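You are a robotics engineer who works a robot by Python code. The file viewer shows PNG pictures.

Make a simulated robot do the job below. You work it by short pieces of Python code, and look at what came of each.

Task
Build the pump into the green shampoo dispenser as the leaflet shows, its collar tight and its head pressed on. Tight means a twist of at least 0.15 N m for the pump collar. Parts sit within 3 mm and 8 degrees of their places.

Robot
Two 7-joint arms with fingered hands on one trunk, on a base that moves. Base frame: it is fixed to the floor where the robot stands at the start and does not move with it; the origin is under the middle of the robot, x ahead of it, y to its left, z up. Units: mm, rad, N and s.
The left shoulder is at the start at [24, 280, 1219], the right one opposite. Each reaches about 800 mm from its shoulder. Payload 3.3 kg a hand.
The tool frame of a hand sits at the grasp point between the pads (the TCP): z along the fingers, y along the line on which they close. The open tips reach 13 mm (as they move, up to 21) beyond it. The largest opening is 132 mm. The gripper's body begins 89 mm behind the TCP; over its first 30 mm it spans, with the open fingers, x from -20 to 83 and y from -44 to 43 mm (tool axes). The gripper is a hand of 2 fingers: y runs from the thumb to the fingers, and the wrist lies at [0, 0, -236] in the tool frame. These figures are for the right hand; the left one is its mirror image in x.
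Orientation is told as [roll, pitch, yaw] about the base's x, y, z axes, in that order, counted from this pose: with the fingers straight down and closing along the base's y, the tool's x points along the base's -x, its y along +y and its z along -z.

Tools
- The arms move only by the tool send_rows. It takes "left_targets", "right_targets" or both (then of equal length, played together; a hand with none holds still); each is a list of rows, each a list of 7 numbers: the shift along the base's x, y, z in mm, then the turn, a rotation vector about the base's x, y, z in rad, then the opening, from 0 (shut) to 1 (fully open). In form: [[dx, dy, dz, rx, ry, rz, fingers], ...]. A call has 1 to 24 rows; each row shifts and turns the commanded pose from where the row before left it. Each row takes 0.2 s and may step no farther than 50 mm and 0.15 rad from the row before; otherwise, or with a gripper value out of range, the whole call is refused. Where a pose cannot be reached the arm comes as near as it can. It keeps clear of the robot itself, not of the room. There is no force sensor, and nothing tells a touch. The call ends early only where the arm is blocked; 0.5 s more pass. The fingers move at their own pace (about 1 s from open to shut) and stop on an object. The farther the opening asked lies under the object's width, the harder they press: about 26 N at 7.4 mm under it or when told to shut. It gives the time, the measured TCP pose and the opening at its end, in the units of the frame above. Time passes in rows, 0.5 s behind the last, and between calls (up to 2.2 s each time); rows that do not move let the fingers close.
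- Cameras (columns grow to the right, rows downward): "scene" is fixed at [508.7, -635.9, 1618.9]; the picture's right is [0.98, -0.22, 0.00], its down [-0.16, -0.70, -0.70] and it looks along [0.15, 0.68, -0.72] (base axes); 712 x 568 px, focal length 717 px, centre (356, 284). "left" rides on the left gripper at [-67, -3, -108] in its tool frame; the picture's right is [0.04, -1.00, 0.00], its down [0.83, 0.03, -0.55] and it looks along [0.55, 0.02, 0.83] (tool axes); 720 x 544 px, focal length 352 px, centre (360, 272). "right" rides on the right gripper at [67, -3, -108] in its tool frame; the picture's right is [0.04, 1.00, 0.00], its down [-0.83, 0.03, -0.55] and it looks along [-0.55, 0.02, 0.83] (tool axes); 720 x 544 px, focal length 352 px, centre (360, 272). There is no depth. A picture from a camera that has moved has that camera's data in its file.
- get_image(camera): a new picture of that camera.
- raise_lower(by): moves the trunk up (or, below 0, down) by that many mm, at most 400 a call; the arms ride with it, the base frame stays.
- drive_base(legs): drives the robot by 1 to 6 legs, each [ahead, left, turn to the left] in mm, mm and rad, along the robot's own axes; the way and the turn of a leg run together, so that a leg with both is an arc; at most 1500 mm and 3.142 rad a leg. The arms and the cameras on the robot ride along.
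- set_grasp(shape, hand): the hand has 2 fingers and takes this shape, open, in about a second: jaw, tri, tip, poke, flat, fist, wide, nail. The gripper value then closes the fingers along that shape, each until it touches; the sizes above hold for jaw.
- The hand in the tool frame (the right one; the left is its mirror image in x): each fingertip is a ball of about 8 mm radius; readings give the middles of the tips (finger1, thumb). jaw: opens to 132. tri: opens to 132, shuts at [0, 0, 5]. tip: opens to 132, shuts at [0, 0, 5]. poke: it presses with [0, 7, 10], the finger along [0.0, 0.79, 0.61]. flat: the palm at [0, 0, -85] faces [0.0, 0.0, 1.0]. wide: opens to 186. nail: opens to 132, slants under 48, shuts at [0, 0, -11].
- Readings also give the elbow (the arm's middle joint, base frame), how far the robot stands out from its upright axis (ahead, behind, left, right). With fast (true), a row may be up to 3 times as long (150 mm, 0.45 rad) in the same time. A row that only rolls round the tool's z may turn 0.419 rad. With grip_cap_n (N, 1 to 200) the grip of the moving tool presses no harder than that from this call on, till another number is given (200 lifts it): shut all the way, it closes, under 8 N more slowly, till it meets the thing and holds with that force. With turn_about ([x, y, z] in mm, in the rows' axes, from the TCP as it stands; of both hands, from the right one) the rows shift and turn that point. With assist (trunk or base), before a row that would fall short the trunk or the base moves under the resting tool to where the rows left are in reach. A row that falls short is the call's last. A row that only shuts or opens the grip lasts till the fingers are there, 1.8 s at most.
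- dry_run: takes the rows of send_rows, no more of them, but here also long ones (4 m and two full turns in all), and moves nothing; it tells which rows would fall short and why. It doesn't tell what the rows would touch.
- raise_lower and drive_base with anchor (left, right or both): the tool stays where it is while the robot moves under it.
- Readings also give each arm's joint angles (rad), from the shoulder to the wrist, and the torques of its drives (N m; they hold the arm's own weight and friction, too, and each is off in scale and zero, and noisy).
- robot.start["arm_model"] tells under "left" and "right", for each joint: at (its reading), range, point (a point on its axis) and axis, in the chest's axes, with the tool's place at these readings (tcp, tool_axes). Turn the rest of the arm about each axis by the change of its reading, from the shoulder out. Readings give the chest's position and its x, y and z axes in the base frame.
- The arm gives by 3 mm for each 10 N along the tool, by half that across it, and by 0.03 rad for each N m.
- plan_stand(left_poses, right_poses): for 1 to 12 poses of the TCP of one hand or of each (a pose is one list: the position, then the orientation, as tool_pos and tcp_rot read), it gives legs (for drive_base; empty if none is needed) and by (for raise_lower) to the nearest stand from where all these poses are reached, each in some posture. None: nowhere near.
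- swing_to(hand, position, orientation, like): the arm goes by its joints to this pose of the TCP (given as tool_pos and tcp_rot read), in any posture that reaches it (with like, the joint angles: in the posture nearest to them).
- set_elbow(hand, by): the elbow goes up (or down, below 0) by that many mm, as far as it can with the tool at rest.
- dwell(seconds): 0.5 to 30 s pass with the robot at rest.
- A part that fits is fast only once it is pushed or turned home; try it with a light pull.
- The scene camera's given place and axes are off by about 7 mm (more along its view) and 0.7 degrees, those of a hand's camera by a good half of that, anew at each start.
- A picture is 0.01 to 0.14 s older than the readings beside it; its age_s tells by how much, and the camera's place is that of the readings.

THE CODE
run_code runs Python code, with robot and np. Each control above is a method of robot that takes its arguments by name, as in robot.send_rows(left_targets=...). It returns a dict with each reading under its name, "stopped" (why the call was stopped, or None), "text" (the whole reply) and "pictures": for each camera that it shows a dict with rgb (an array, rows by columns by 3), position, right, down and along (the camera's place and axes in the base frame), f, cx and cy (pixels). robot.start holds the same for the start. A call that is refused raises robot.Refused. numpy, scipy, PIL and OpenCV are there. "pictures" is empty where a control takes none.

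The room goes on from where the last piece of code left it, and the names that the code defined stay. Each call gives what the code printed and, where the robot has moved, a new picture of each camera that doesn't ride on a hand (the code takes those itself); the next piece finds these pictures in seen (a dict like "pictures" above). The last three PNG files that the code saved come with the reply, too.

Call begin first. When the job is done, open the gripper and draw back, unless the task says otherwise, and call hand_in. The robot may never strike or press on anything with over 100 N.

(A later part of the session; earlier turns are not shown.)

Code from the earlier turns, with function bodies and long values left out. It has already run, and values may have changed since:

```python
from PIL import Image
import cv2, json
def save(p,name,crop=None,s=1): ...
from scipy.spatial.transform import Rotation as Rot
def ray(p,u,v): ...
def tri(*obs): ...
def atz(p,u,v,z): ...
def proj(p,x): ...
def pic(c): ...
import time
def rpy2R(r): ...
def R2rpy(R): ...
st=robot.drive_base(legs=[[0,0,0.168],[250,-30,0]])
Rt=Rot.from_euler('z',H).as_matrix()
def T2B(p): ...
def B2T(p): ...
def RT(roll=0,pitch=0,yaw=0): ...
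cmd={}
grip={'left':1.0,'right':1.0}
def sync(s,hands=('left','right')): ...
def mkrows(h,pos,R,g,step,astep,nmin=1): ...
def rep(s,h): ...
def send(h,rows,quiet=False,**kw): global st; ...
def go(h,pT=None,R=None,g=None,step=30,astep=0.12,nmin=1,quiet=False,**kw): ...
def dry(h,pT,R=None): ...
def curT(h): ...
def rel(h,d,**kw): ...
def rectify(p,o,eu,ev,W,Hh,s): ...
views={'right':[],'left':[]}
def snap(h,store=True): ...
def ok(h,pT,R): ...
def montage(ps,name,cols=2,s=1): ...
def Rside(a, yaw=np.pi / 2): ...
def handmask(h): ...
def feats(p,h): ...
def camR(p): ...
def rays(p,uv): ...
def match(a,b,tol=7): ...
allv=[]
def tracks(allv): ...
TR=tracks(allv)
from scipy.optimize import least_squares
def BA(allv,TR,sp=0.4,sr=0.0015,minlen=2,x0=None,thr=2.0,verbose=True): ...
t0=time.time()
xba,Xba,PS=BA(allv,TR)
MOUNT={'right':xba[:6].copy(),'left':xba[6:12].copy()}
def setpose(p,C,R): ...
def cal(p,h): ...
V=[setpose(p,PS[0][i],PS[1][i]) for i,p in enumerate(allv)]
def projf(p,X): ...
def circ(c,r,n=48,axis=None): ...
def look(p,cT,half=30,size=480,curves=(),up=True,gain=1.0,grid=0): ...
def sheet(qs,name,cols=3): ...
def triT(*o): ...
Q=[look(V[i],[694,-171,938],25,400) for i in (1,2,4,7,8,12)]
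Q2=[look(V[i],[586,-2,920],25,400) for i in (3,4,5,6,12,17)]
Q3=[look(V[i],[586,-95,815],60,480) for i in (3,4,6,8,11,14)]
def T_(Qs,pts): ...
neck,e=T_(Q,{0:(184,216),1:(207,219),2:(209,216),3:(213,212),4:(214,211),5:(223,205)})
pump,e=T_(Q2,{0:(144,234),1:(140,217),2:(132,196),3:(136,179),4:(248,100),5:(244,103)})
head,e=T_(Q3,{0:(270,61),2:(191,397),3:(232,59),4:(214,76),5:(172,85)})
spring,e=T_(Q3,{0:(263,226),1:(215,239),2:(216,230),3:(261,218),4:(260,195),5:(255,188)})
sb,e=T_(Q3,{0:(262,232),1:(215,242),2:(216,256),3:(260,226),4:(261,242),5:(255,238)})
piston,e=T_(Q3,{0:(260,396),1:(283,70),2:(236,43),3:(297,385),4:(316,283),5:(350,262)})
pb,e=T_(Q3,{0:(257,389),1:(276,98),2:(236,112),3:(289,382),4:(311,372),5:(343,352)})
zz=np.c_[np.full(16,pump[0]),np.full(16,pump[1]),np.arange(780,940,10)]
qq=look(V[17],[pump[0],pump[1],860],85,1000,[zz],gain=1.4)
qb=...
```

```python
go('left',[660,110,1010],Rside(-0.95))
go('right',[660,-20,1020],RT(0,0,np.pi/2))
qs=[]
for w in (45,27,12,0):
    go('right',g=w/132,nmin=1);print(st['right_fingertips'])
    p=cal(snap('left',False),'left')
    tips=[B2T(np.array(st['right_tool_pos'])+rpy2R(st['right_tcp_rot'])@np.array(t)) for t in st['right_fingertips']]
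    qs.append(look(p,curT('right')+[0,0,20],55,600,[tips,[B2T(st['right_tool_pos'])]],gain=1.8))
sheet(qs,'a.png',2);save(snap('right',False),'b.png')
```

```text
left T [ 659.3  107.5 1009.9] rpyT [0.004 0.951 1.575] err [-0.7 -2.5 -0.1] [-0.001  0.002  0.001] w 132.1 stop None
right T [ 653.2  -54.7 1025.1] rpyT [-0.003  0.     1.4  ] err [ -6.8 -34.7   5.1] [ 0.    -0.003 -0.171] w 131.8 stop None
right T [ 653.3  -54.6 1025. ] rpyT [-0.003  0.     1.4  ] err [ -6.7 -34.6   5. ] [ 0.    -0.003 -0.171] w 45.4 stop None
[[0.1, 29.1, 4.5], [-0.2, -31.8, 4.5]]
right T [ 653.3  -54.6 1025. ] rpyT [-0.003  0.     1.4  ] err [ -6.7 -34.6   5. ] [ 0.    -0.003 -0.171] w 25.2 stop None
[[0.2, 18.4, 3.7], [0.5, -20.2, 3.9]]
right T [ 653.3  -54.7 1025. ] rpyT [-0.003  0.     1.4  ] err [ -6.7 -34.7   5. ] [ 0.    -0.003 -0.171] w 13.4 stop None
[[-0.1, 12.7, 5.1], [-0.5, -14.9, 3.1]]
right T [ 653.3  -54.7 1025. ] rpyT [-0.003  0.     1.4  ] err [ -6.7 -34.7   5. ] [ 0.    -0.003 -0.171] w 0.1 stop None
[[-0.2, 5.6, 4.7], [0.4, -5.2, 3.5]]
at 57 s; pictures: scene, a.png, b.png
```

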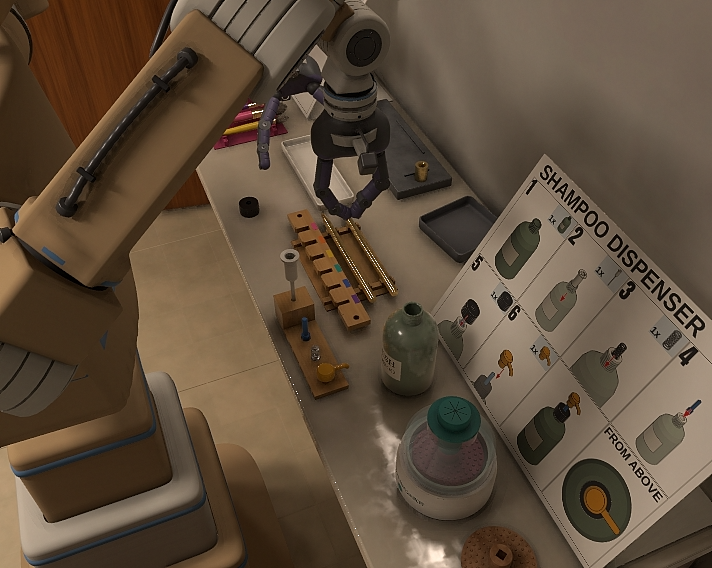

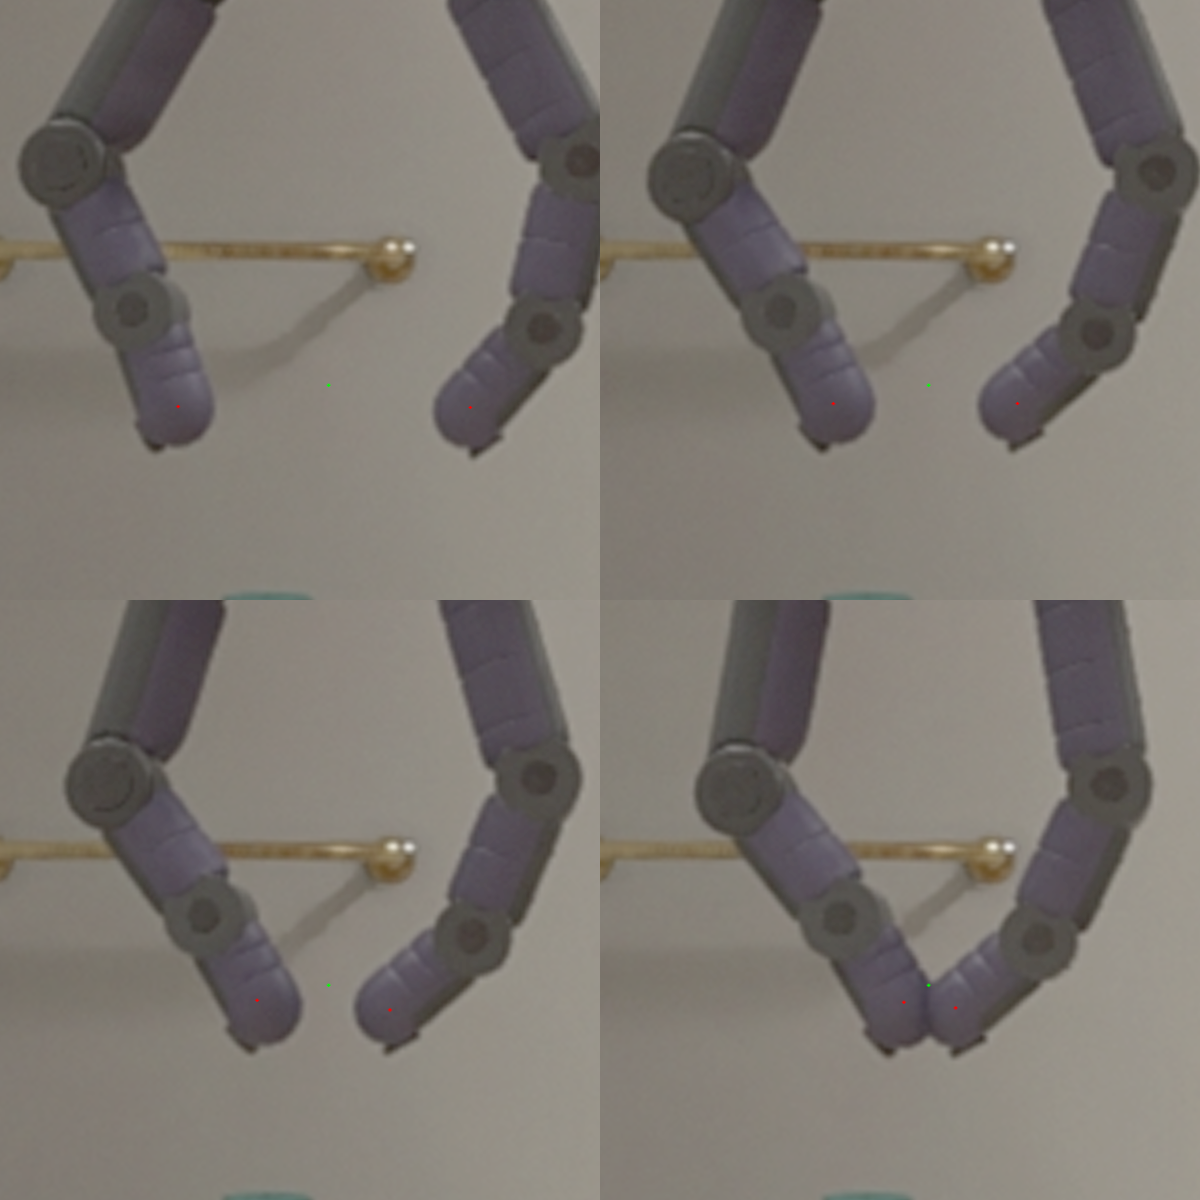

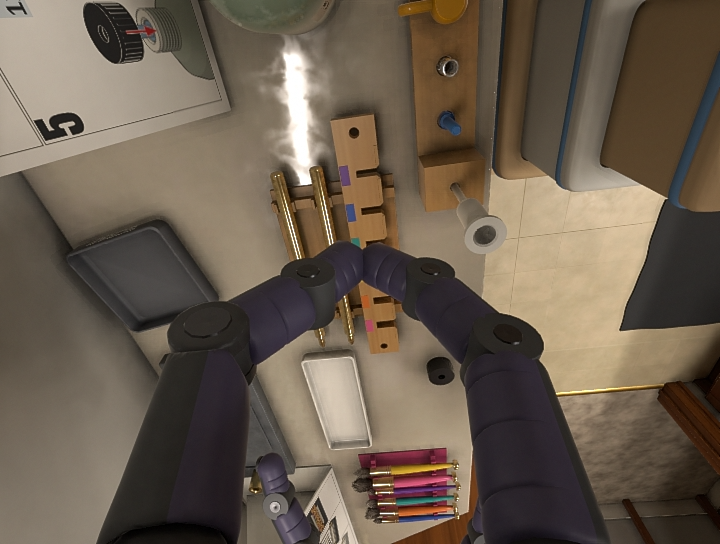

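```python
print(st['text'])
sync(st,('right',))
dry('right',[660,-20,1020],RT(0,0,np.pi/2))
def send(h,rows,quiet=False,**kw):
    global st
    for i in range(0,len(rows),24):
        ch=rows[i:i+24]
        st=robot.send_rows(**{h+'_targets':ch},**kw)
        for r_ in ch:
            cmd[h][0]=cmd[h][0]+np.array(r_[:3]);cmd[h][1]=Rot.from_rotvec(r_[3:6]).as_matrix()@cmd[h][1]
        grip[h]=ch[-1][6]
        e=np.linalg.norm(np.array(st[h+'_tool_pos'])-cmd[h][0]);ea=Rot.from_matrix(rpy2R(st[h+'_tcp_rot'])@cmd[h][1].T).magnitude()
        if st['stopped'] or 'short' in st['text'] or e>12 or ea>0.06:
            print('STOPPED/SHORT',e,ea,st['text']);sync(st,(h,));raise RuntimeError('stopped')
    if not quiet: rep(st,h)
    return st
```

```text
clock: 56.8
left_tool_pos: [631.1, 221.4, 1008.6]
left_tcp_rot: [0.004, 0.951, 1.749]
left_gripper_width: 132.1
left_shape: jaw
left_fingertips: [[0.2, 74.8, 4.7], [0.2, -75.6, 4.3]]
left_joint angles: [1.778, 0.909, -1.958, 1.799, -0.466, 0.586, -0.401]
left_joint torques: [11.15, -1.07, 4.86, -1.02, 1.06, 0.38, 0.02]
left_elbow: [387.8, 539.8, 1243.2]
right_tool_pos: [652.9, 59.2, 1025.0]
right_tcp_rot: [-0.003, 0.0, 1.574]
right_gripper_width: 0.1
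right_shape: jaw
right_fingertips: [[-0.2, 5.6, 4.7], [0.4, -5.2, 3.5]]
right_joint angles: [2.253, -0.215, -2.18, 1.365, -0.932, 0.773, 0.237]
right_joint torques: [11.21, 3.16, 2.42, -3.18, -0.12, -0.11, 0.08]
right_elbow: [538.3, -136.2, 1378.6]
right joints allow a turn about the tool's z of: [2.967, -0.175]
trunk travel left (down, up): [-500.0, 261.0]
robot x, y, heading: [255.8, 13.8, 0.177]
stands out: [493.0, 310.0, 568.0, 340.0]
chest position: [261.1, 18.4, 1218.8]
chest axes: [[0.9846, 0.1734, -0.0235], [-0.1735, 0.9848, -0.0018], [0.0228, 0.0058, 0.9997]]
right hand would fall short: row 1 (row 1: the arm would meet the robot's body; short by 34.0 mm and 0.157 rad; no clear posture reaches the last pose from here; it does with the base 100.0 mm ahead and 0.0 to the left; it does with the tool turned by [0.052, -0.262, 0.0] rad about the base axes; with assist the robot looks for a place from which the rows are in reach)
right fingertips at the last pose, as now bent (base frame): [[648.0, 95.0, 1015.0], [659.0, 97.0, 1016.0]]
at 57 s; pictures: scene
```

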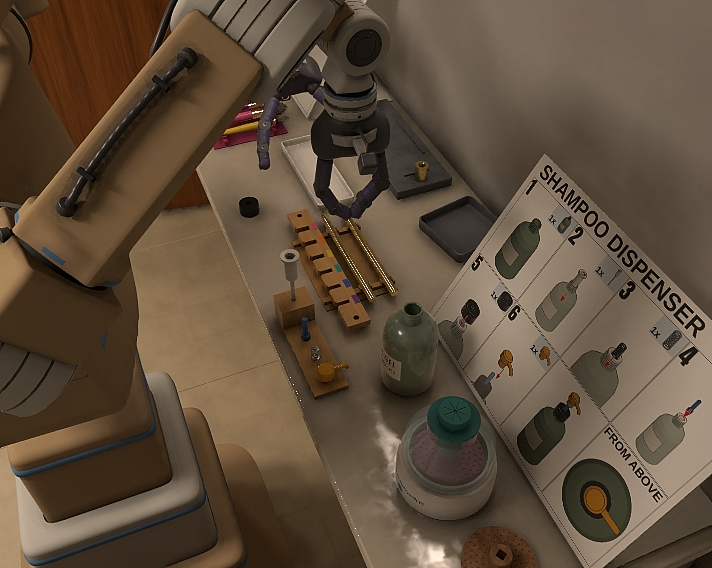

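```python
go('left',[660,170,1010],Rside(-0.95))
def drypath(h,pts):
    save_=[cmd[h][0].copy(),cmd[h][1].copy()];rows=[]
    for pT,R in pts:
        rr=mkrows(h,T2B(pT),R,grip[h],1e9,1e9);rows+=rr;cmd[h]=[T2B(pT),R]
    cmd[h]=save_
    print(robot.dry_run(**{h+'_targets':rows})['text'])
Ry=RT(0,0,np.pi/2)
drypath('right',[([579,-10,1000],Ry),([579,-10,920],Ry),([579,-10,1080],Ry),([691,-170,1080],Ry),([691,-170,950],Ry)])
drypath('right',[([580,-58,900],Ry),([580,-58,830],Ry),([580,-98,820],Ry),([580,-138,820],Ry)])
```

```text
left T [ 659.8  167.8 1012.2] rpyT [0.004 0.951 1.575] err [-0.2 -2.2  2.2] [-0.001  0.002  0.001] w 132.1 stop None
right hand would fall short: row 3 (row 3: the arm would meet the robot's body; short by 41.0 mm and 0.0 rad; another posture of the arm reaches the last pose; with assist the robot looks for a place from which the rows are in reach)
right fingertips at the last pose, as now bent (base frame): [[706.0, -48.0, 945.0], [715.0, -46.0, 946.0]]
every row is in reach
right fingertips at the last pose, as now bent (base frame): [[591.0, -35.0, 815.0], [600.0, -34.0, 816.0]]
at 58 s; pictures: scene
```

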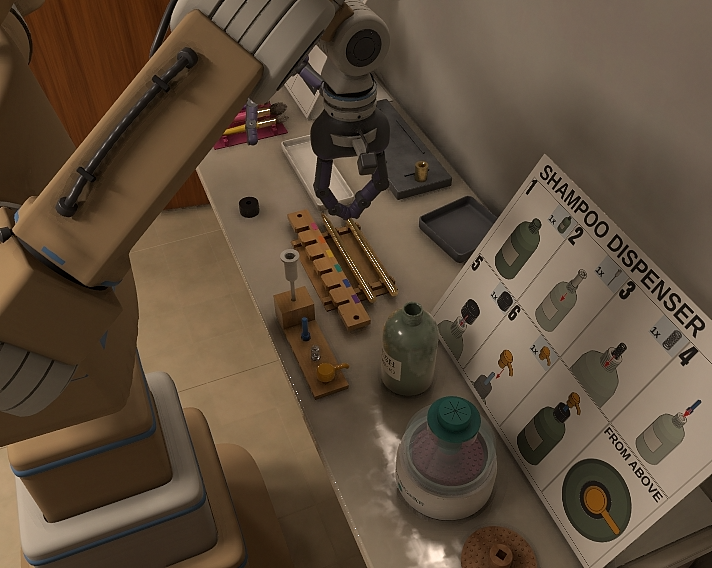

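```python
go('right',[620,-50,1010],Ry,g=48/132)
go('left',[585,120,940],Rside(-0.85))
go('right',[pump[0],pump[1],960],Ry)
def toolT(h='right'): return Rt.T@np.array(st[h+'_tool_pos']),Rt.T@rpy2R(st[h+'_tcp_rot'])
def tipsT(h='right'):
    p,R=toolT(h);return np.array([p+R@np.array(t) for t in st[h+'_fingertips']])
def both(cT,half=40,curves=(),name='a.png',size=640,gl=1.7,gr=1.1):
    global PL,PR,QL,QR
    PL=cal(snap('left',False),'left');PR=cal(snap('right',False),'right')
    QL=look(PL,cT,half,size,curves,gain=gl);QR=look(PR,cT,half,size,curves,gain=gr);sheet([QL,QR],name,2)
def settle(h,pT,R=None,n=2,tol=0.4):
    """correct the commanded pose until the reading is at pT"""
    for i in range(n):
        p,Rr=toolT(h);e=np.array(pT)-p
        if np.linalg.norm(e)<tol: break
        go(h,curT(h)+e,quiet=True)
    rep(st,h)
both(pump+[0,0,5],45,[tipsT(),circ(pump,13.4)]);print(tipsT(),st['right_joint angles'])
```

```text
right T [ 620.1  -49.8 1008.6] rpyT [0.003 0.    1.57 ] err [ 0.1  0.2 -1.4] [-0.001  0.003 -0.001] w 45.3 stop None
left T [586.2 117.7 943.3] rpyT [0.005 0.854 1.576] err [ 1.2 -2.3  3.3] [-0.005  0.003  0.001] w 132.1 stop None
right T [581.3 -10.7 960.4] rpyT [9.00e-03 1.00e-03 1.57e+00] err [ 2.1 -0.3  0.4] [-0.003  0.009 -0.001] w 47.5 stop None
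[[548.98097743 -11.18148601 955.69140093]
 [613.18089747 -11.43288791 955.41379672]] [2.014, -0.262, -1.897, 1.499, -1.155, 0.44, 0.216]
at 62 s; pictures: scene, a.png
```

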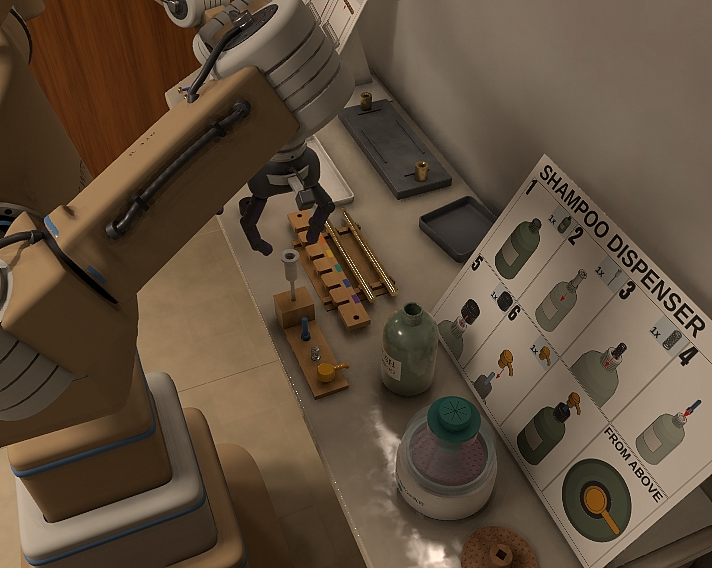

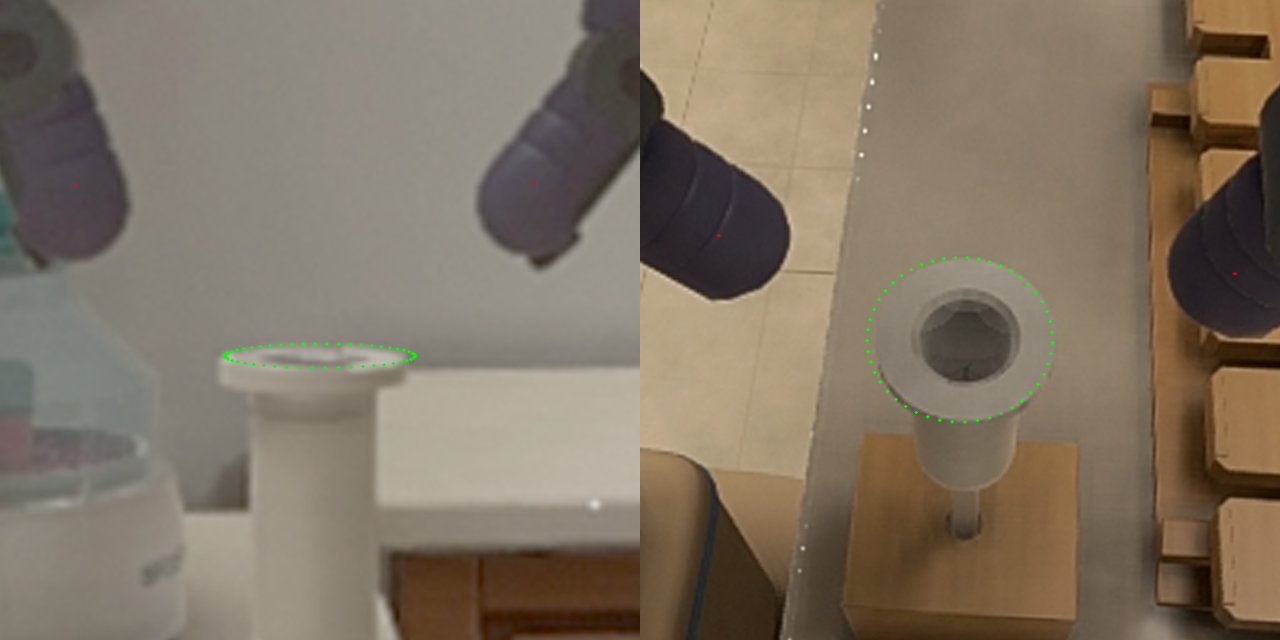

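```python
print(PR['tR'].T@(PR['position']-PR['tp']))
st=robot.dwell(seconds=0.5);rep(st,'right');rep(st,'left')
both(pump+[0,0,5],45,[tipsT(),circ(pump,13.4)]);print(tipsT())
print(PR['tR'].T@(PR['position']-PR['tp']))
print([ (p['tR'].T@(cal(p,'right')['position']-p['tp'])).round(1) for p in views['right']])
```

```text
[  68.89531454   -2.50774661 -104.87776922]
right T [581.4 -10.8 960.5] rpyT [ 9.00e-03 -1.00e-03  1.57e+00] err [ 2.2 -0.4  0.5] [-0.001  0.009 -0.001] w 47.5 stop None
left T [586.1 116.2 943.3] rpyT [0.005 0.854 1.576] err [ 1.1 -3.8  3.3] [-0.005  0.003  0.001] w 132.1 stop None
[[549.06216261 -11.28787016 955.79040093]
 [613.26208309 -11.53871645 955.51239672]]
[  68.66577656   -2.40784758 -104.91216514]
[array([  70.8,   -1.5, -105.8]), array([  69.9,   -2.6, -105.3]), array([  70.9,   -1.5, -106.4]), array([  70.6,   -5.5, -105.8]), array([  69.8,   -2.1, -105.4]), array([  69.2,   -2.1, -107. ]), array([  71.5,   -2.4, -106. ]), array([  69.1,   -3.5, -106.5]), array([  70.9,   -2.8, -107.1]), array([  69.6,   -2.6, -105.6])]
at 62 s; pictures: scene, a.png
```

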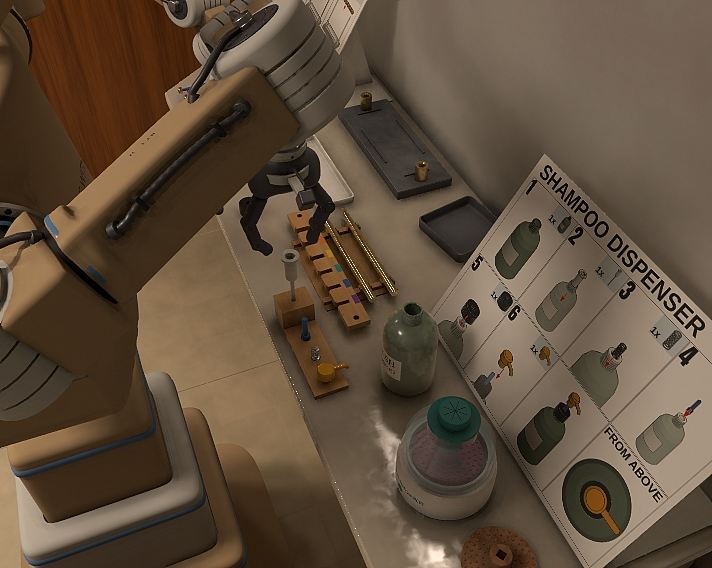

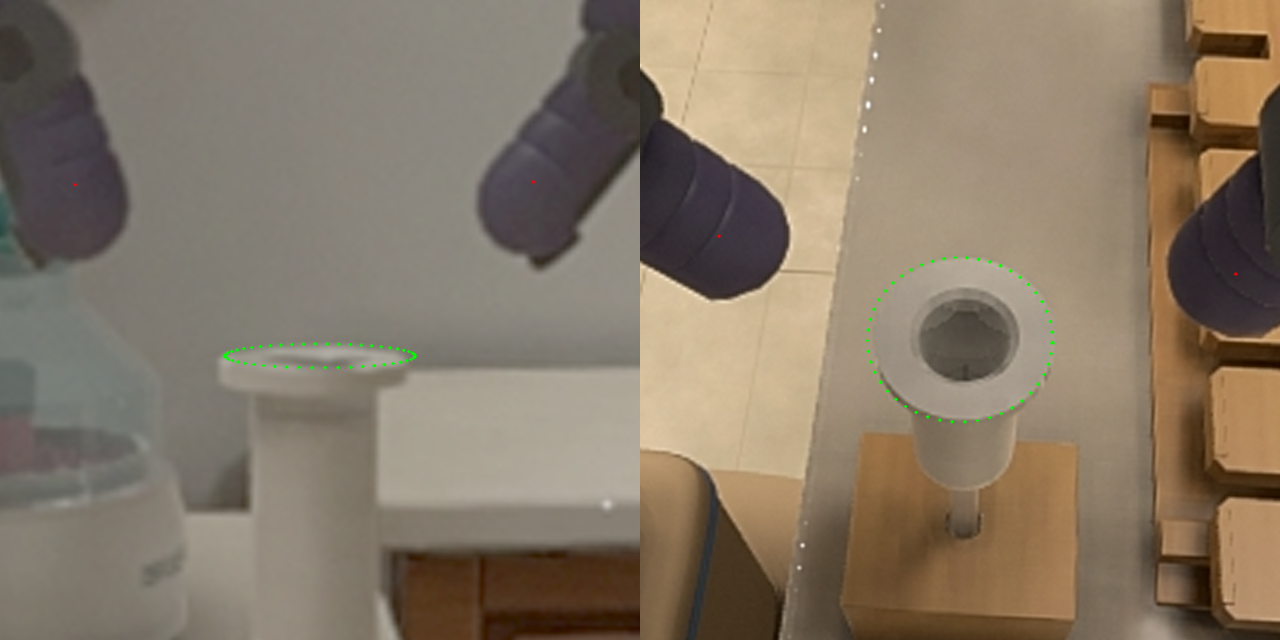

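```python
for sp,sr in ((0.02,0.00005),(1.5,0.005)):
    x_,X_,_=BA(allv,TR,sp=sp,sr=sr,verbose=True)
for h in views:
    a=np.array([p['tR'].T@(p['position']-p['tp']) for p in views[h]]);print(h,a.mean(0),a.std(0))
    rr=Rot.from_matrix([p['tR'].T@camR(p) for p in views[h]]);m=rr.mean();print(m.as_matrix().round(4),(m.inv()*rr).as_rotvec().std(0))
```

```text
median err 0.620402834513525 inl 0.6829668526419429
mount [[ 0.73 -2.08 -0.52  6.6  -2.67 -3.86]
 [ 4.39  2.57 -2.74  1.1   0.19  4.42]]
sd [[0.11 0.17 0.18 0.35 0.33 0.24]
 [0.18 0.26 0.22 0.62 0.49 0.37]]
[[ 0.   0.   0.   0.  -0.   0. ]
 [-0.  -0.   0.  -0.   0.  -0. ]
 [-0.  -0.  -0.  -0.1  0.  -0. ]
 [ 0.   0.   0.   0.1 -0.   0. ]
 [ 0.  -0.  -0.  -0.1 -0.  -0. ]
 [-0.   0.   0.   0.   0.   0. ]
 [ 0.   0.   0.   0.  -0.1 -0. ]
 [-0.   0.  -0.   0.1  0.1  0. ]
 [ 0.  -0.   0.  -0.  -0.1  0. ]
 [-0.  -0.  -0.  -0.   0.1 -0. ]
 [ 0.   0.  -0.   0.  -0.   0. ]
 [-0.   0.  -0.   0.1  0.1 -0. ]
 [ 0.  -0.   0.  -0.1 -0.1 -0. ]
 [-0.   0.   0.   0.   0.   0. ]
 [-0.  -0.   0.  -0.   0.  -0. ]
 [-0.   0.  -0.   0.   0.  -0. ]
 [ 0.  -0.   0.  -0.  -0.   0. ]
 [-0.  -0.  -0.   0.   0.  -0. ]]
median err 0.3224004509535965 inl 0.7840498851329176
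mount [[-0.21 -4.15  1.66  1.92  0.34 -4.91]
 [ 3.37  0.81 -2.23 -2.05  0.77 -1.23]]
sd [[0.78 1.15 1.49 2.19 2.41 2.7 ]
 [0.89 1.24 1.51 2.35 2.61 2.7 ]]
[[-0.5  0.5 -0.   0.2 -1.1  0.5]
 [-1.3 -0.2  0.4  0.7 -1.6  1.4]
 [-0.5 -1.1 -0.6  1.1 -2.1  1.3]
 [ 1.   0.6  1.5 -0.3  2.1 -0.1]
 [ 0.4 -0.7  0.2 -3.2 -1.1  0.5]
 [ 0.1 -0.5 -0.1 -1.1 -2.8 -0.5]
 [ 1.2  0.6 -0.3 -0.9 -0.3  0.4]
 [ 0.9  0.7 -0.2  0.1  2.  -0.8]
 [-0.2 -0.8 -0.9  2.4 -4.9  1.4]
 [-0.6  0.6 -0.9 -0.4 -0.6 -1.8]
 [ 0.5  0.   0.3  1.1  1.8 -0.9]
 [ 0.3  0.1 -0.5 -0.6  0.2 -0.7]
 [ 0.9 -0.8  0.3  2.2  0.2 -0.2]
 [-0.1  0.5  0.8  3.7  0.9  0.3]
 [-0.2 -0.5 -0.1 -3.7 -0.7 -0.7]
 [-1.   0.4 -0.9 -0.5  1.7 -0.5]
 [-1.2  1.   0.4 -6.5 -0.4 -0.5]
 [ 0.2 -0.4  0.6  2.4  6.   0.2]]
right [  67.69045164   -2.43369083 -109.08161224] [0.78709032 1.10878265 0.60238551]
[[ 4.040e-02 -8.324e-01 -5.527e-01]
 [ 9.992e-01  3.380e-02  2.210e-02]
 [ 3.000e-04 -5.531e-01  8.331e-01]] [0.00139044 0.00173896 0.00137902]
left [ -66.92424764   -2.82765453 -108.03901236] [0.51831267 0.62682702 0.65072693]
[[ 4.050e-02  8.325e-01  5.525e-01]
 [-9.992e-01  3.360e-02  2.270e-02]
 [ 3.000e-04 -5.529e-01  8.332e-01]] [0.00142791 0.00102823 0.00135282]
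at 62 s; pictures: none, as the robot has not moved
```

```python
def buildmap(allv,TR,X,PSs):
    P3=[];D=[]
    for t,x in zip(TR,X):
        es=[];ds=[]
        for v,j in t:
            q=PSs[1][v].T@(x-PSs[0][v]);es.append(np.linalg.norm(q[:2]/q[2]*352+[360,272]-allv[v]['kp'][j]));d=x-PSs[0][v];ds.append(d/np.linalg.norm(d))
        ds=np.array(ds);ang=np.arccos(np.clip((ds@ds.T).min(),-1,1))
        xt=Rt.T@x
        moving=(np.hypot(xt[0]-691,xt[1]+170)<42) or (abs(xt[0]-580)<35 and -155<xt[1]<10 and xt[2]>811 and not(abs(xt[1]+10)<25 and xt[2]<845))
        if max(es)<0.9 and ang>0.2 and not moving:
            for v,j in t: P3.append(x);D.append(allv[v]['des'][j])
    return np.array(P3),np.array(D)
MP,MD=buildmap(allv,TR,Xba,PS);print(len(MP))
def loc(p,h,verbose=True):
    feats(p,h);C0=p['position'];R0_=camR(p)
    uv,z=projf(p,MP);vis=(z>50)&(uv[:,0]>0)&(uv[:,0]<720)&(uv[:,1]>0)&(uv[:,1]<544)
    I=np.where(vis)[0]
    if len(I)<5: return p
    dd=np.linalg.norm(uv[I,None]-p['kp'][None],axis=2);sim=MD[I]@p['des'].T;sim[dd>5]=0
    j=sim.argmax(1);s=sim.max(1);good=s>0.88
    best={}
    for i_,j_,s_ in zip(I[good],j[good],s[good]):
        if j_ not in best or best[j_][1]<s_: best[j_]=(i_,s_)
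    if len(best)<6:
        if verbose: print('loc',h,'few',len(best))
        return p
    X=MP[[b[0] for b in best.values()]];U=p['kp'][list(best.keys())]
    def rs(x):
        q=(X-C0-x[:3])@(Rot.from_rotvec(x[3:]*1e-3).as_matrix()@R0_);return q[:,:2]/q[:,2:]*352+[360,272]-U
    x=np.zeros(6)
    for c in (3,1.5,1,0.7,0.7):
        w=1/(1+(np.linalg.norm(rs(x),axis=1)/c)**2)
        x=least_squares(lambda x:np.r_[(rs(x)*w[:,None]).ravel()/0.5,x[:3]/0.7,x[3:]/2],x).x
    e=np.linalg.norm(rs(x),axis=1)
    if verbose: print('loc',h,len(X),'inl',(e<1).sum(),'shift',B2T(x[:3]),x[3:].round(1))
    return setpose(p,C0+x[:3],Rot.from_rotvec(x[3:]*1e-3).as_matrix()@R0_)
NOM={}
for h,sx in (('right',1),('left',-1)):
    m=Rot.from_matrix([p['tR'].T@camR(p) for p in views[h]]).mean().as_matrix()
    NOM[h]=(np.array([sx*67.3,-2.7,-108.4])+m@MOUNT[h][:3],m@Rot.from_rotvec(MOUNT[h][3:]*1e-3).as_matrix())
def toolfrom(p,h='right'):
    R=camR(p)@NOM[h][1].T;return Rt.T@(p['position']-R@NOM[h][0]),Rt.T@R
def shoot():
    global PL,PR,TP,TRm,TIPS
    PL=loc(cal(snap('left',False),'left'),'left');PR=loc(cal(snap('right',False),'right'),'right')
    TP,TRm=toolfrom(PR);TIPS=np.array([TP+TRm@np.array(t) for t in st['right_fingertips']])
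    print('tool(cam)',TP.round(1),R2rpy(TRm).round(3),'cmd',curT('right').round(1),'tips',TIPS.round(1).tolist())
def show(cT,half=40,curves=(),name='a.png',size=640,gl=1.7,gr=1.1):
    global QL,QR
    QL=look(PL,cT,half,size,curves,gain=gl);QR=look(PR,cT,half,size,curves,gain=gr);sheet([QL,QR],name,2)
go('right',[579.0,-10.4,921],step=15)
shoot();show(pump+[0,0,-10],45,[TIPS,circ(pump,13.4)])
```

```text
949
right T [580.  -10.2 921. ] rpyT [ 9.00e-03 -1.00e-03  1.57e+00] err [ 1.   0.2 -0. ] [-0.001  0.009 -0.001] w 47.5 stop None
loc left 18 inl 7 shift [-0.  -0.2  0.4] [-1.2 -0.8 -0.3]
loc right 17 inl 8 shift [ 0.1 -0.3 -0.1] [-0.5 -0.1 -0.4]
tool(cam) [579.2 -10.3 920.5] [0.007 0.003 1.568] cmd [579.  -10.4 921. ] tips [[546.9, -10.7, 915.8], [611.1, -11.0, 915.6]]
at 63 s; pictures: scene, a.png
```

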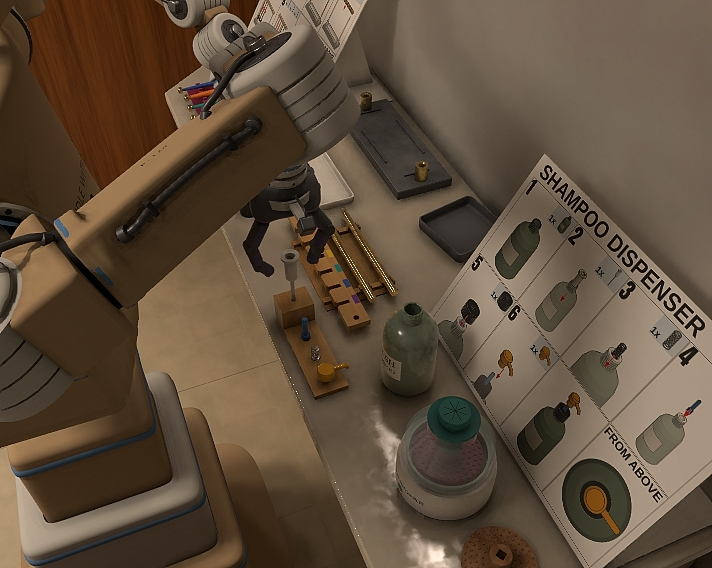

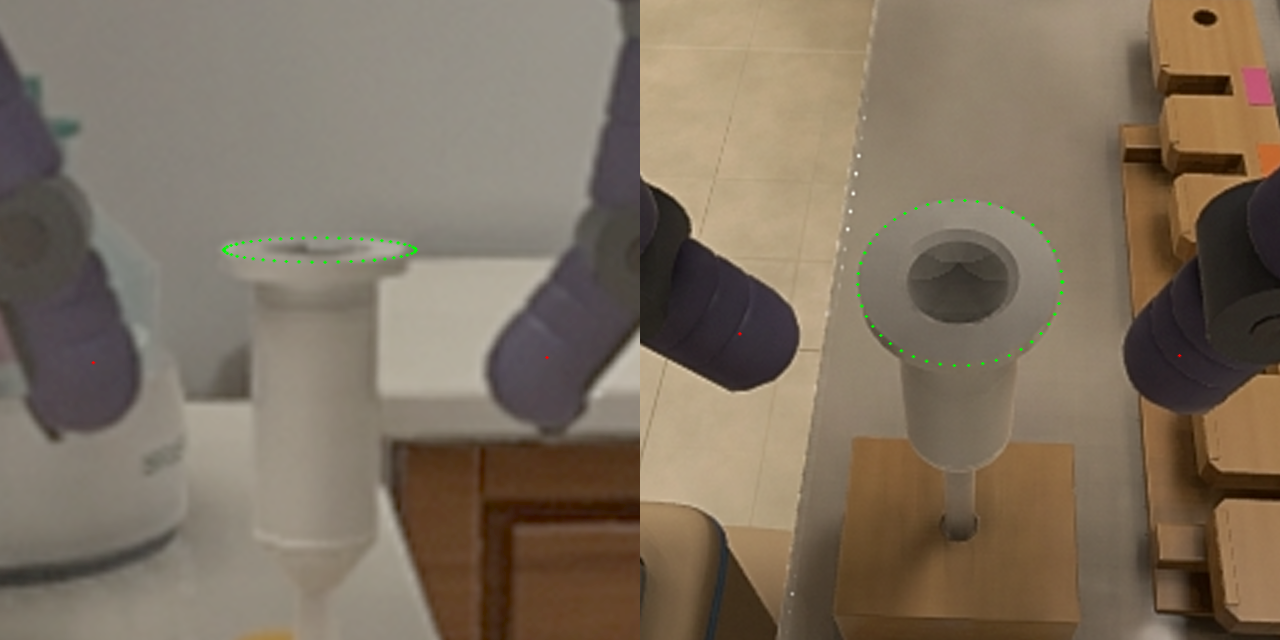

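```python
go('right',g=30/132)
go('right',g=0,grip_cap_n=8)
shoot();show(pump+[0,0,-10],45,[TIPS,circ(pump,13.4)]);print(st['right_fingertips'])
```

```text
right T [580.  -10.3 921.2] rpyT [ 9.00e-03 -1.00e-03  1.57e+00] err [1.  0.1 0.2] [-0.001  0.009 -0.001] w 30.7 stop None
right T [580.  -10.3 921.2] rpyT [ 9.00e-03 -1.00e-03  1.57e+00] err [1.  0.1 0.2] [-0.001  0.009 -0.001] w 16.2 stop None
loc left 17 inl 9 shift [-0.1  0.   0.4] [-1.1 -1.  -0.4]
loc right 17 inl 9 shift [ 0.1 -0.4 -0.2] [-0.7  0.1 -1. ]
tool(cam) [579.3 -10.4 920.7] [0.007 0.002 1.568] cmd [579.  -10.4 921. ] tips [[565.3, -9.6, 915.3], [595.0, -9.8, 916.1]]
[[-0.8, 14.0, 5.4], [-0.7, -15.7, 4.4]]
at 66 s; pictures: scene, a.png
```

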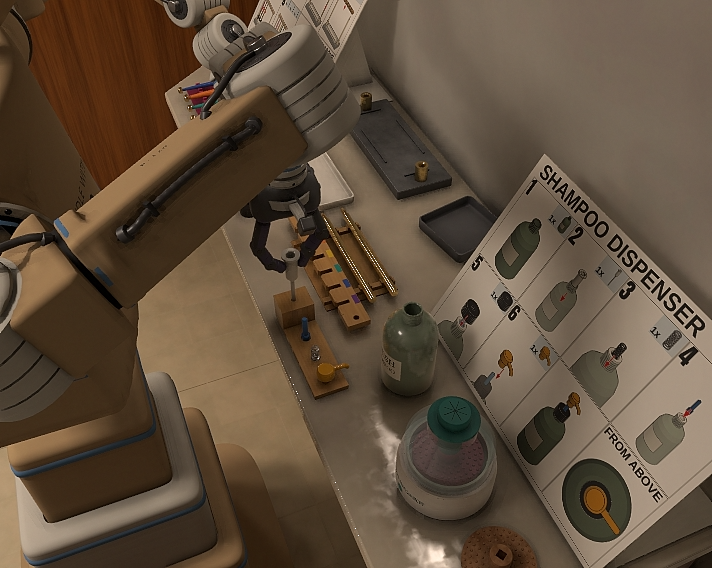

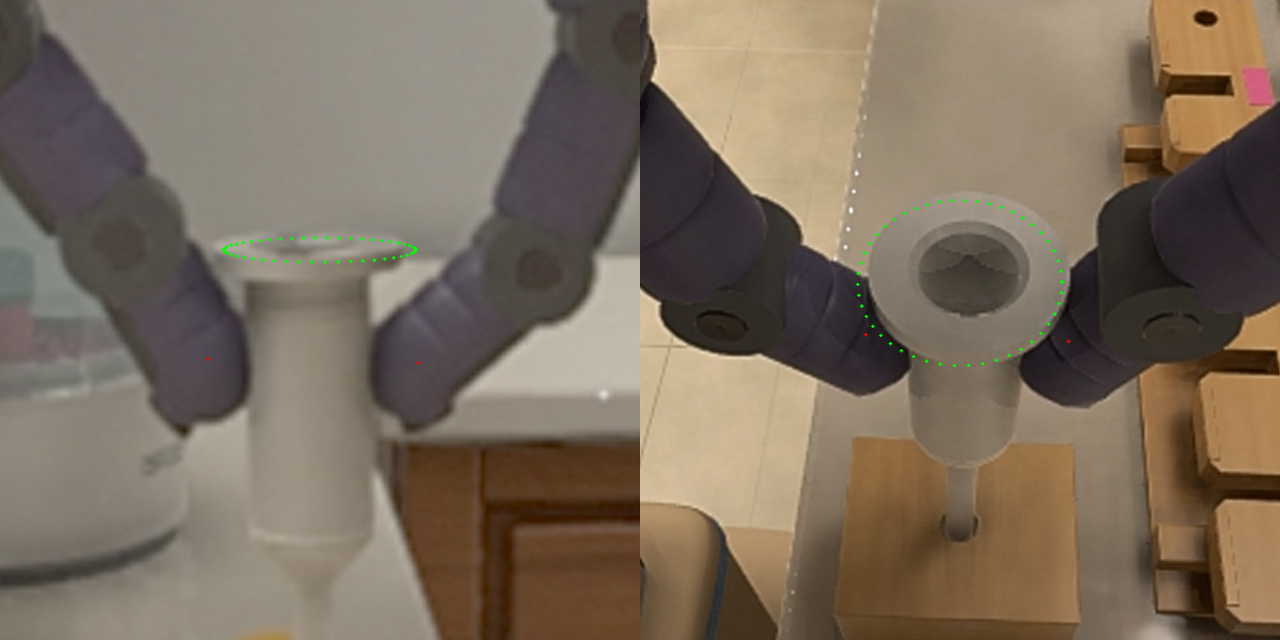

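```python
rel('right',[0,0,25],step=6)
rel('right',[0,0,35],step=10)
shoot();show([580,-10,920],90,[TIPS,np.c_[np.full(15,580.3),np.full(15,-10),np.arange(850,1000,10)]],size=800)
```

```text
right T [580.4 -10.  946.8] rpyT [0.004 0.    1.571] err [1.4 0.4 0.8] [-0.001  0.004  0.   ] w 16.3 stop None
right T [579.8 -10.4 981. ] rpyT [8.000e-03 1.000e-03 1.569e+00] err [ 0.8 -0.  -0. ] [-0.002  0.008 -0.002] w 16.3 stop None
loc left 14 inl 7 shift [ 0.  -0.4  0.7] [-1.6 -1.1 -0.3]
loc right 16 inl 13 shift [-0.3 -0.1 -0.2] [-0.4  0.7 -0.5]
tool(cam) [579.2 -10.8 981.4] [ 8.00e-03 -1.00e-03  1.57e+00] cmd [579.  -10.4 981. ] tips [[565.2, -9.9, 976.2], [594.9, -10.1, 976.9]]
at 69 s; pictures: scene, a.png
```

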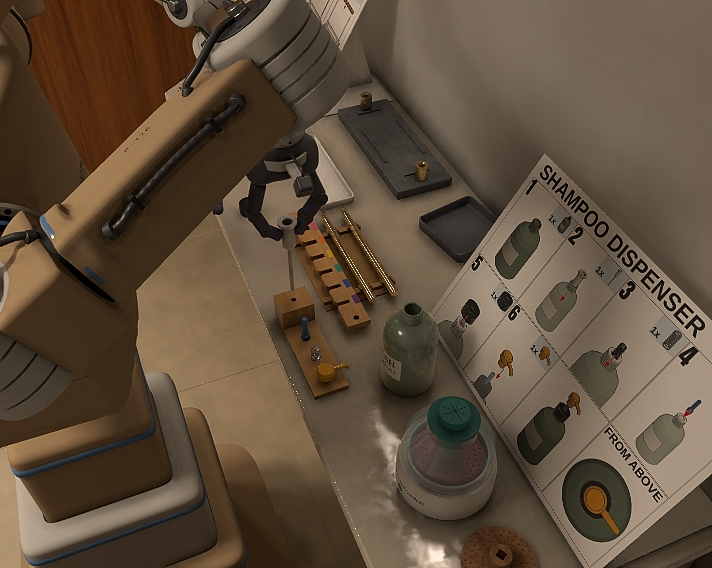

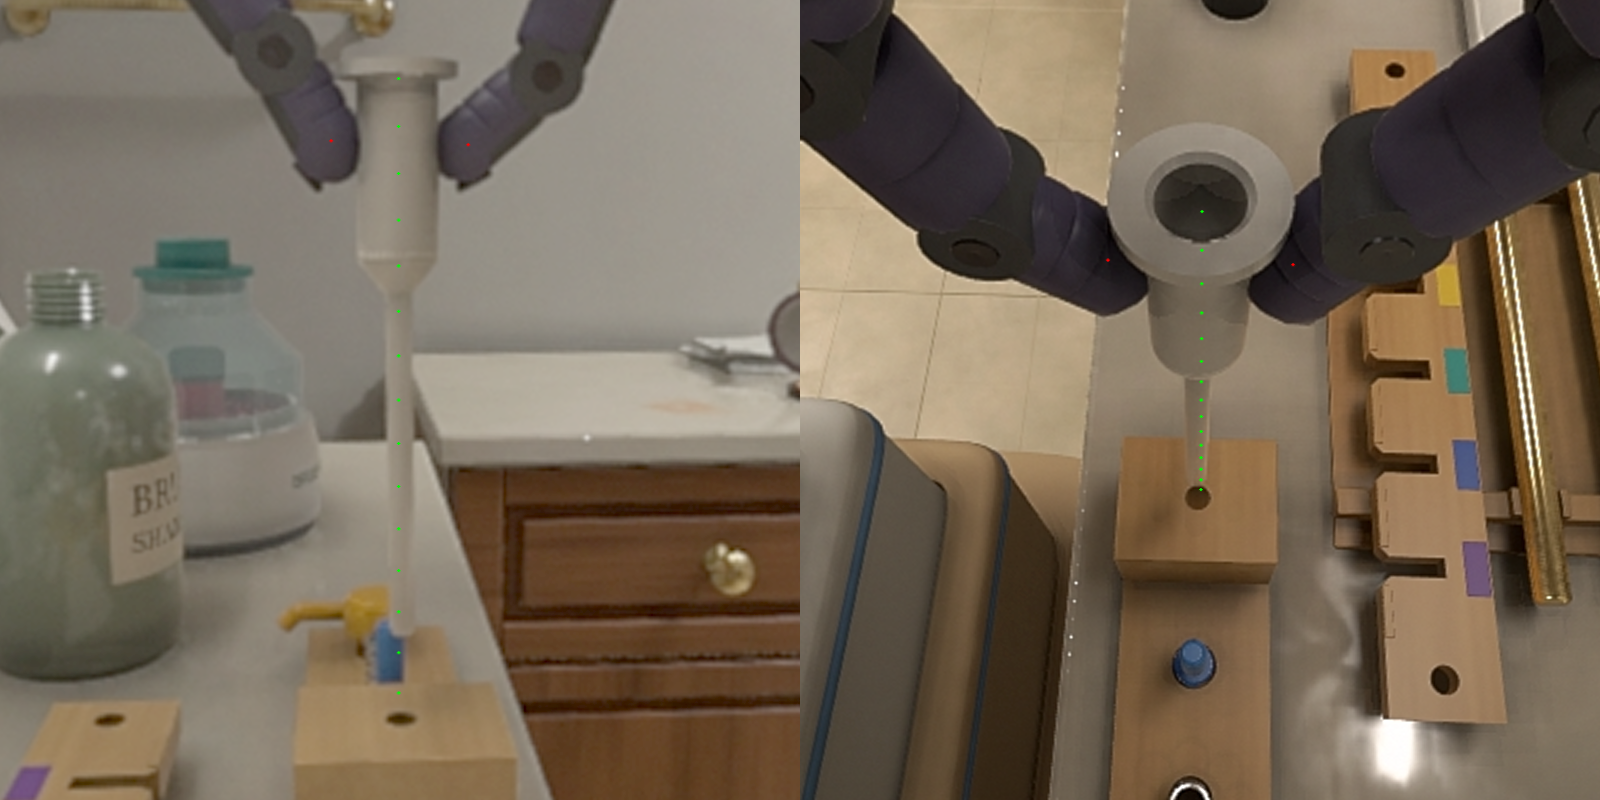

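```python
drypath('right',[([595,-70,1020],Ry),([620,-120,1075],Ry),([690,-170.5,1075],Ry)])
go('right',[595,-70,1020],step=20);go('right',[620,-120,1075],step=20);go('right',[690,-170.5,1075],step=20)
print(st['right_joint angles'],st['right_elbow'])
print(ok('left',[680,-60,965],Rside(-0.9)))
```

```text
every row is in reach
right fingertips at the last pose, as now bent (base frame): [[696.0, -50.0, 1070.0], [726.0, -45.0, 1071.0]]
right T [ 595.5  -68.6 1020.2] rpyT [ 8.000e-03 -1.000e-03  1.569e+00] err [0.5 1.4 0.2] [-0.     0.008 -0.002] w 16.3 stop None
right T [ 619.7 -122.3 1074.6] rpyT [ 8.000e-03 -1.000e-03  1.569e+00] err [-0.3 -2.3 -0.4] [-0.     0.008 -0.002] w 16.3 stop None
right T [ 689.7 -169.2 1075.4] rpyT [9.000e-03 1.000e-03 1.569e+00] err [-0.3  1.3  0.4] [-0.003  0.009 -0.002] w 16.3 stop None
[2.295, 0.056, -2.19, 1.356, -1.178, 0.808, -0.332] [553.5, -210.0, 1397.9]
(True, 'every row is in reach\nleft fingertips at the last pose, as now bent (base frame): [[607.0, 40.0, 963.0], [754.0, 66.0, 963.0]]')
at 73 s; pictures: scene
```

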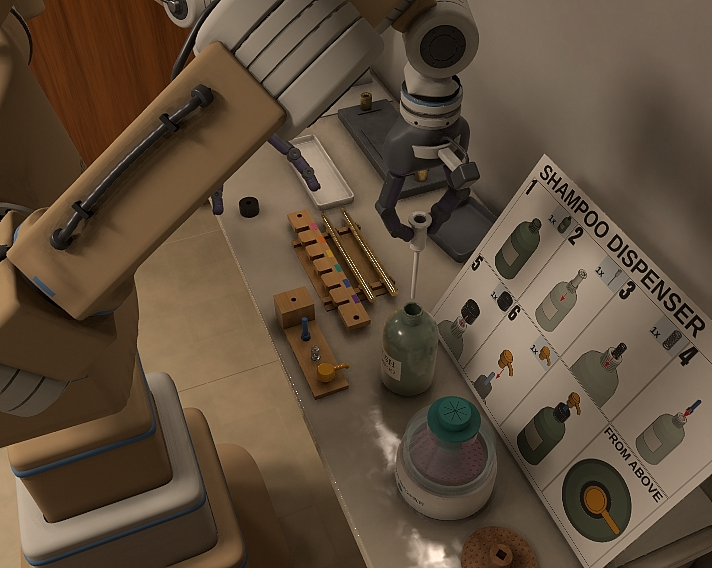

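```python
Rd=Rside(-0.9,2.4)
o,t=ok('left',[620,-105,965],Rd);print(t)
if o:
    go('left',[620,-105,965],Rd);print(st['left_joint angles'],st['left_elbow'])
def vline(c,z0,z1,dz=5): 
    z=np.arange(z0,z1+.01,dz);return np.c_[np.full(len(z),c[0]),np.full(len(z),c[1]),z]
shoot();show(neck+[0,0,50],90,[vline(neck,940,1090),circ(neck,10.4)],size=800)
```

```text
every row is in reach
left fingertips at the last pose, as now bent (base frame): [[592.0, -63.0, 963.0], [672.0, 63.0, 963.0]]
left T [ 619.  -109.1  966.8] rpyT [0.004 0.897 2.4  ] err [-1.  -4.1  1.8] [-0.     0.004 -0.003] w 132.1 stop None
[1.693, -0.051, -1.85, 2.073, -0.998, -0.916, 1.216] [517.6, 303.9, 1243.8]
loc left 40 inl 31 shift [ 0.9  0.3 -0.2] [1.3 0.1 2.1]
loc right 39 inl 33 shift [-0.5 -0.8  0.2] [-1.5  0.8 -0.8]
tool(cam) [ 690.2 -170.7 1076. ] [0.009 0.    1.569] cmd [ 690.  -170.5 1075. ] tips [[676.1, -169.9, 1070.7], [705.9, -170.0, 1071.5]]
at 75 s; pictures: scene, a.png
```

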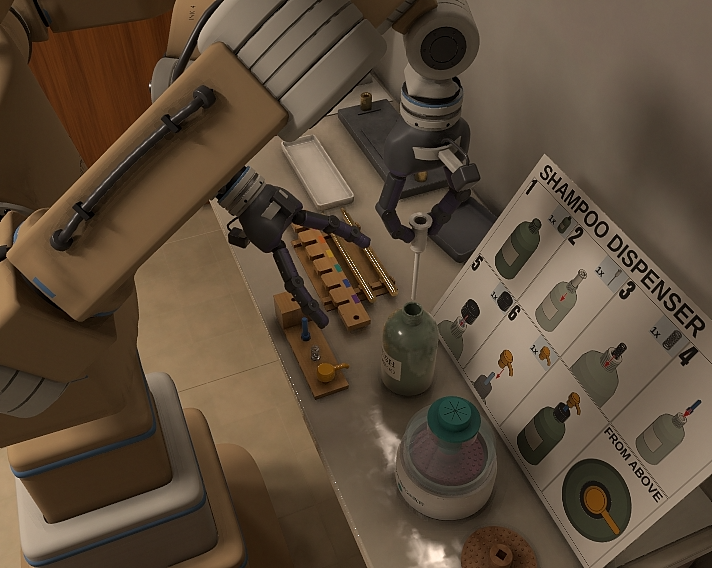

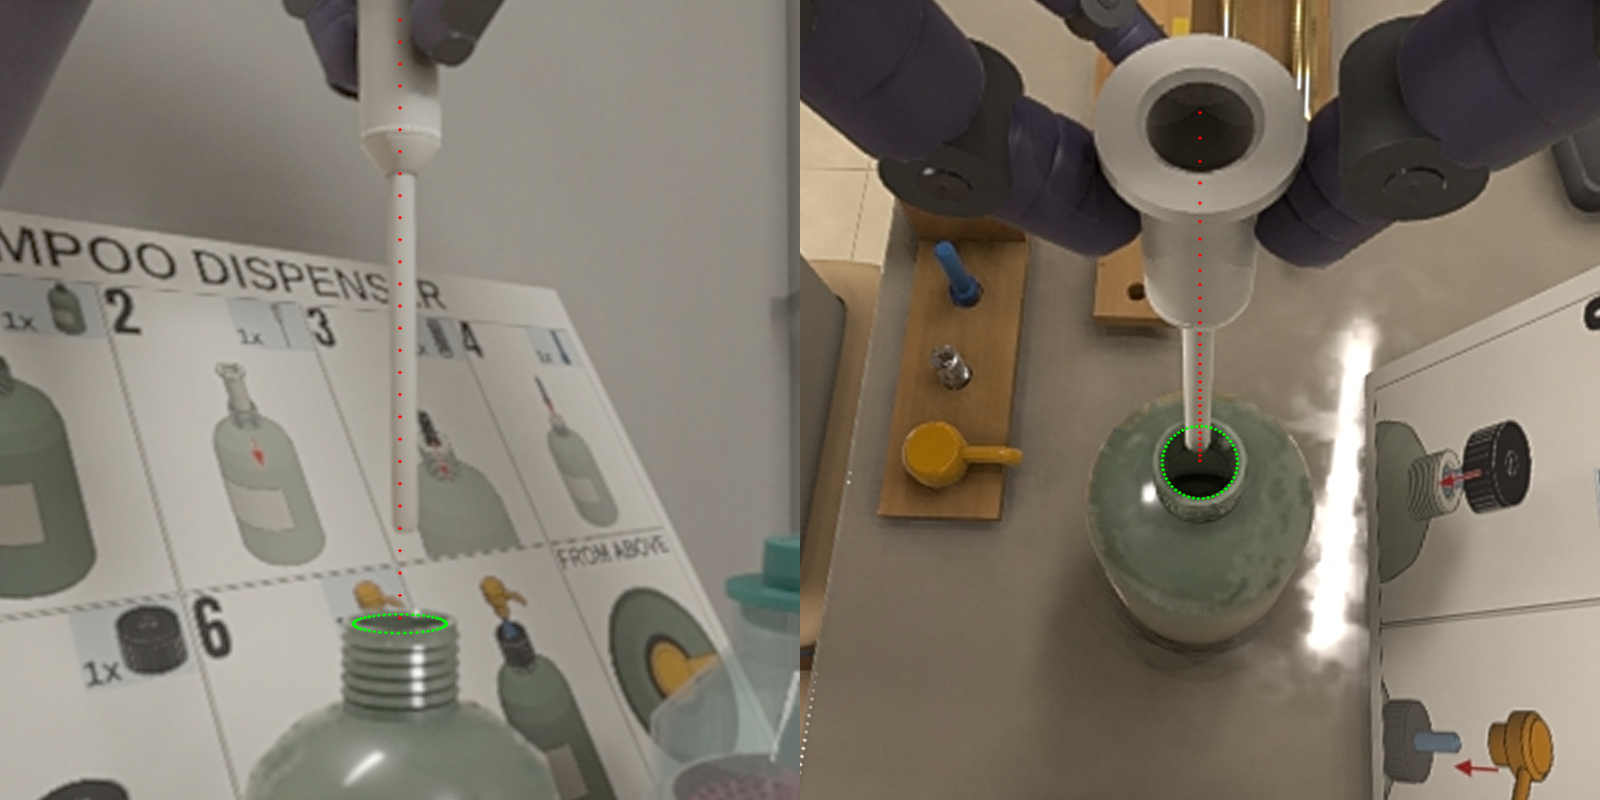

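```python
go('right',[690.2,-170.3,984],step=12)
shoot();show(neck+[0,0,20],40,[vline(neck,940,1000),circ(neck,10.4)])
```

```text
right T [ 691.3 -168.3  983.7] rpyT [ 8.000e-03 -1.000e-03  1.569e+00] err [ 1.1  2.  -0.3] [-0.     0.008 -0.002] w 16.2 stop None
loc left 39 inl 32 shift [ 0.7  0.3 -0.2] [0.7 0.2 2.3]
loc right 38 inl 27 shift [ 0.3 -0.7  0.4] [-1.  -0.3 -0.4]
tool(cam) [ 689.4 -169.1  984.1] [0.006 0.    1.569] cmd [ 690.2 -170.3  984. ] tips [[675.4, -168.3, 978.8], [705.1, -168.4, 979.6]]
at 78 s; pictures: scene, a.png
```

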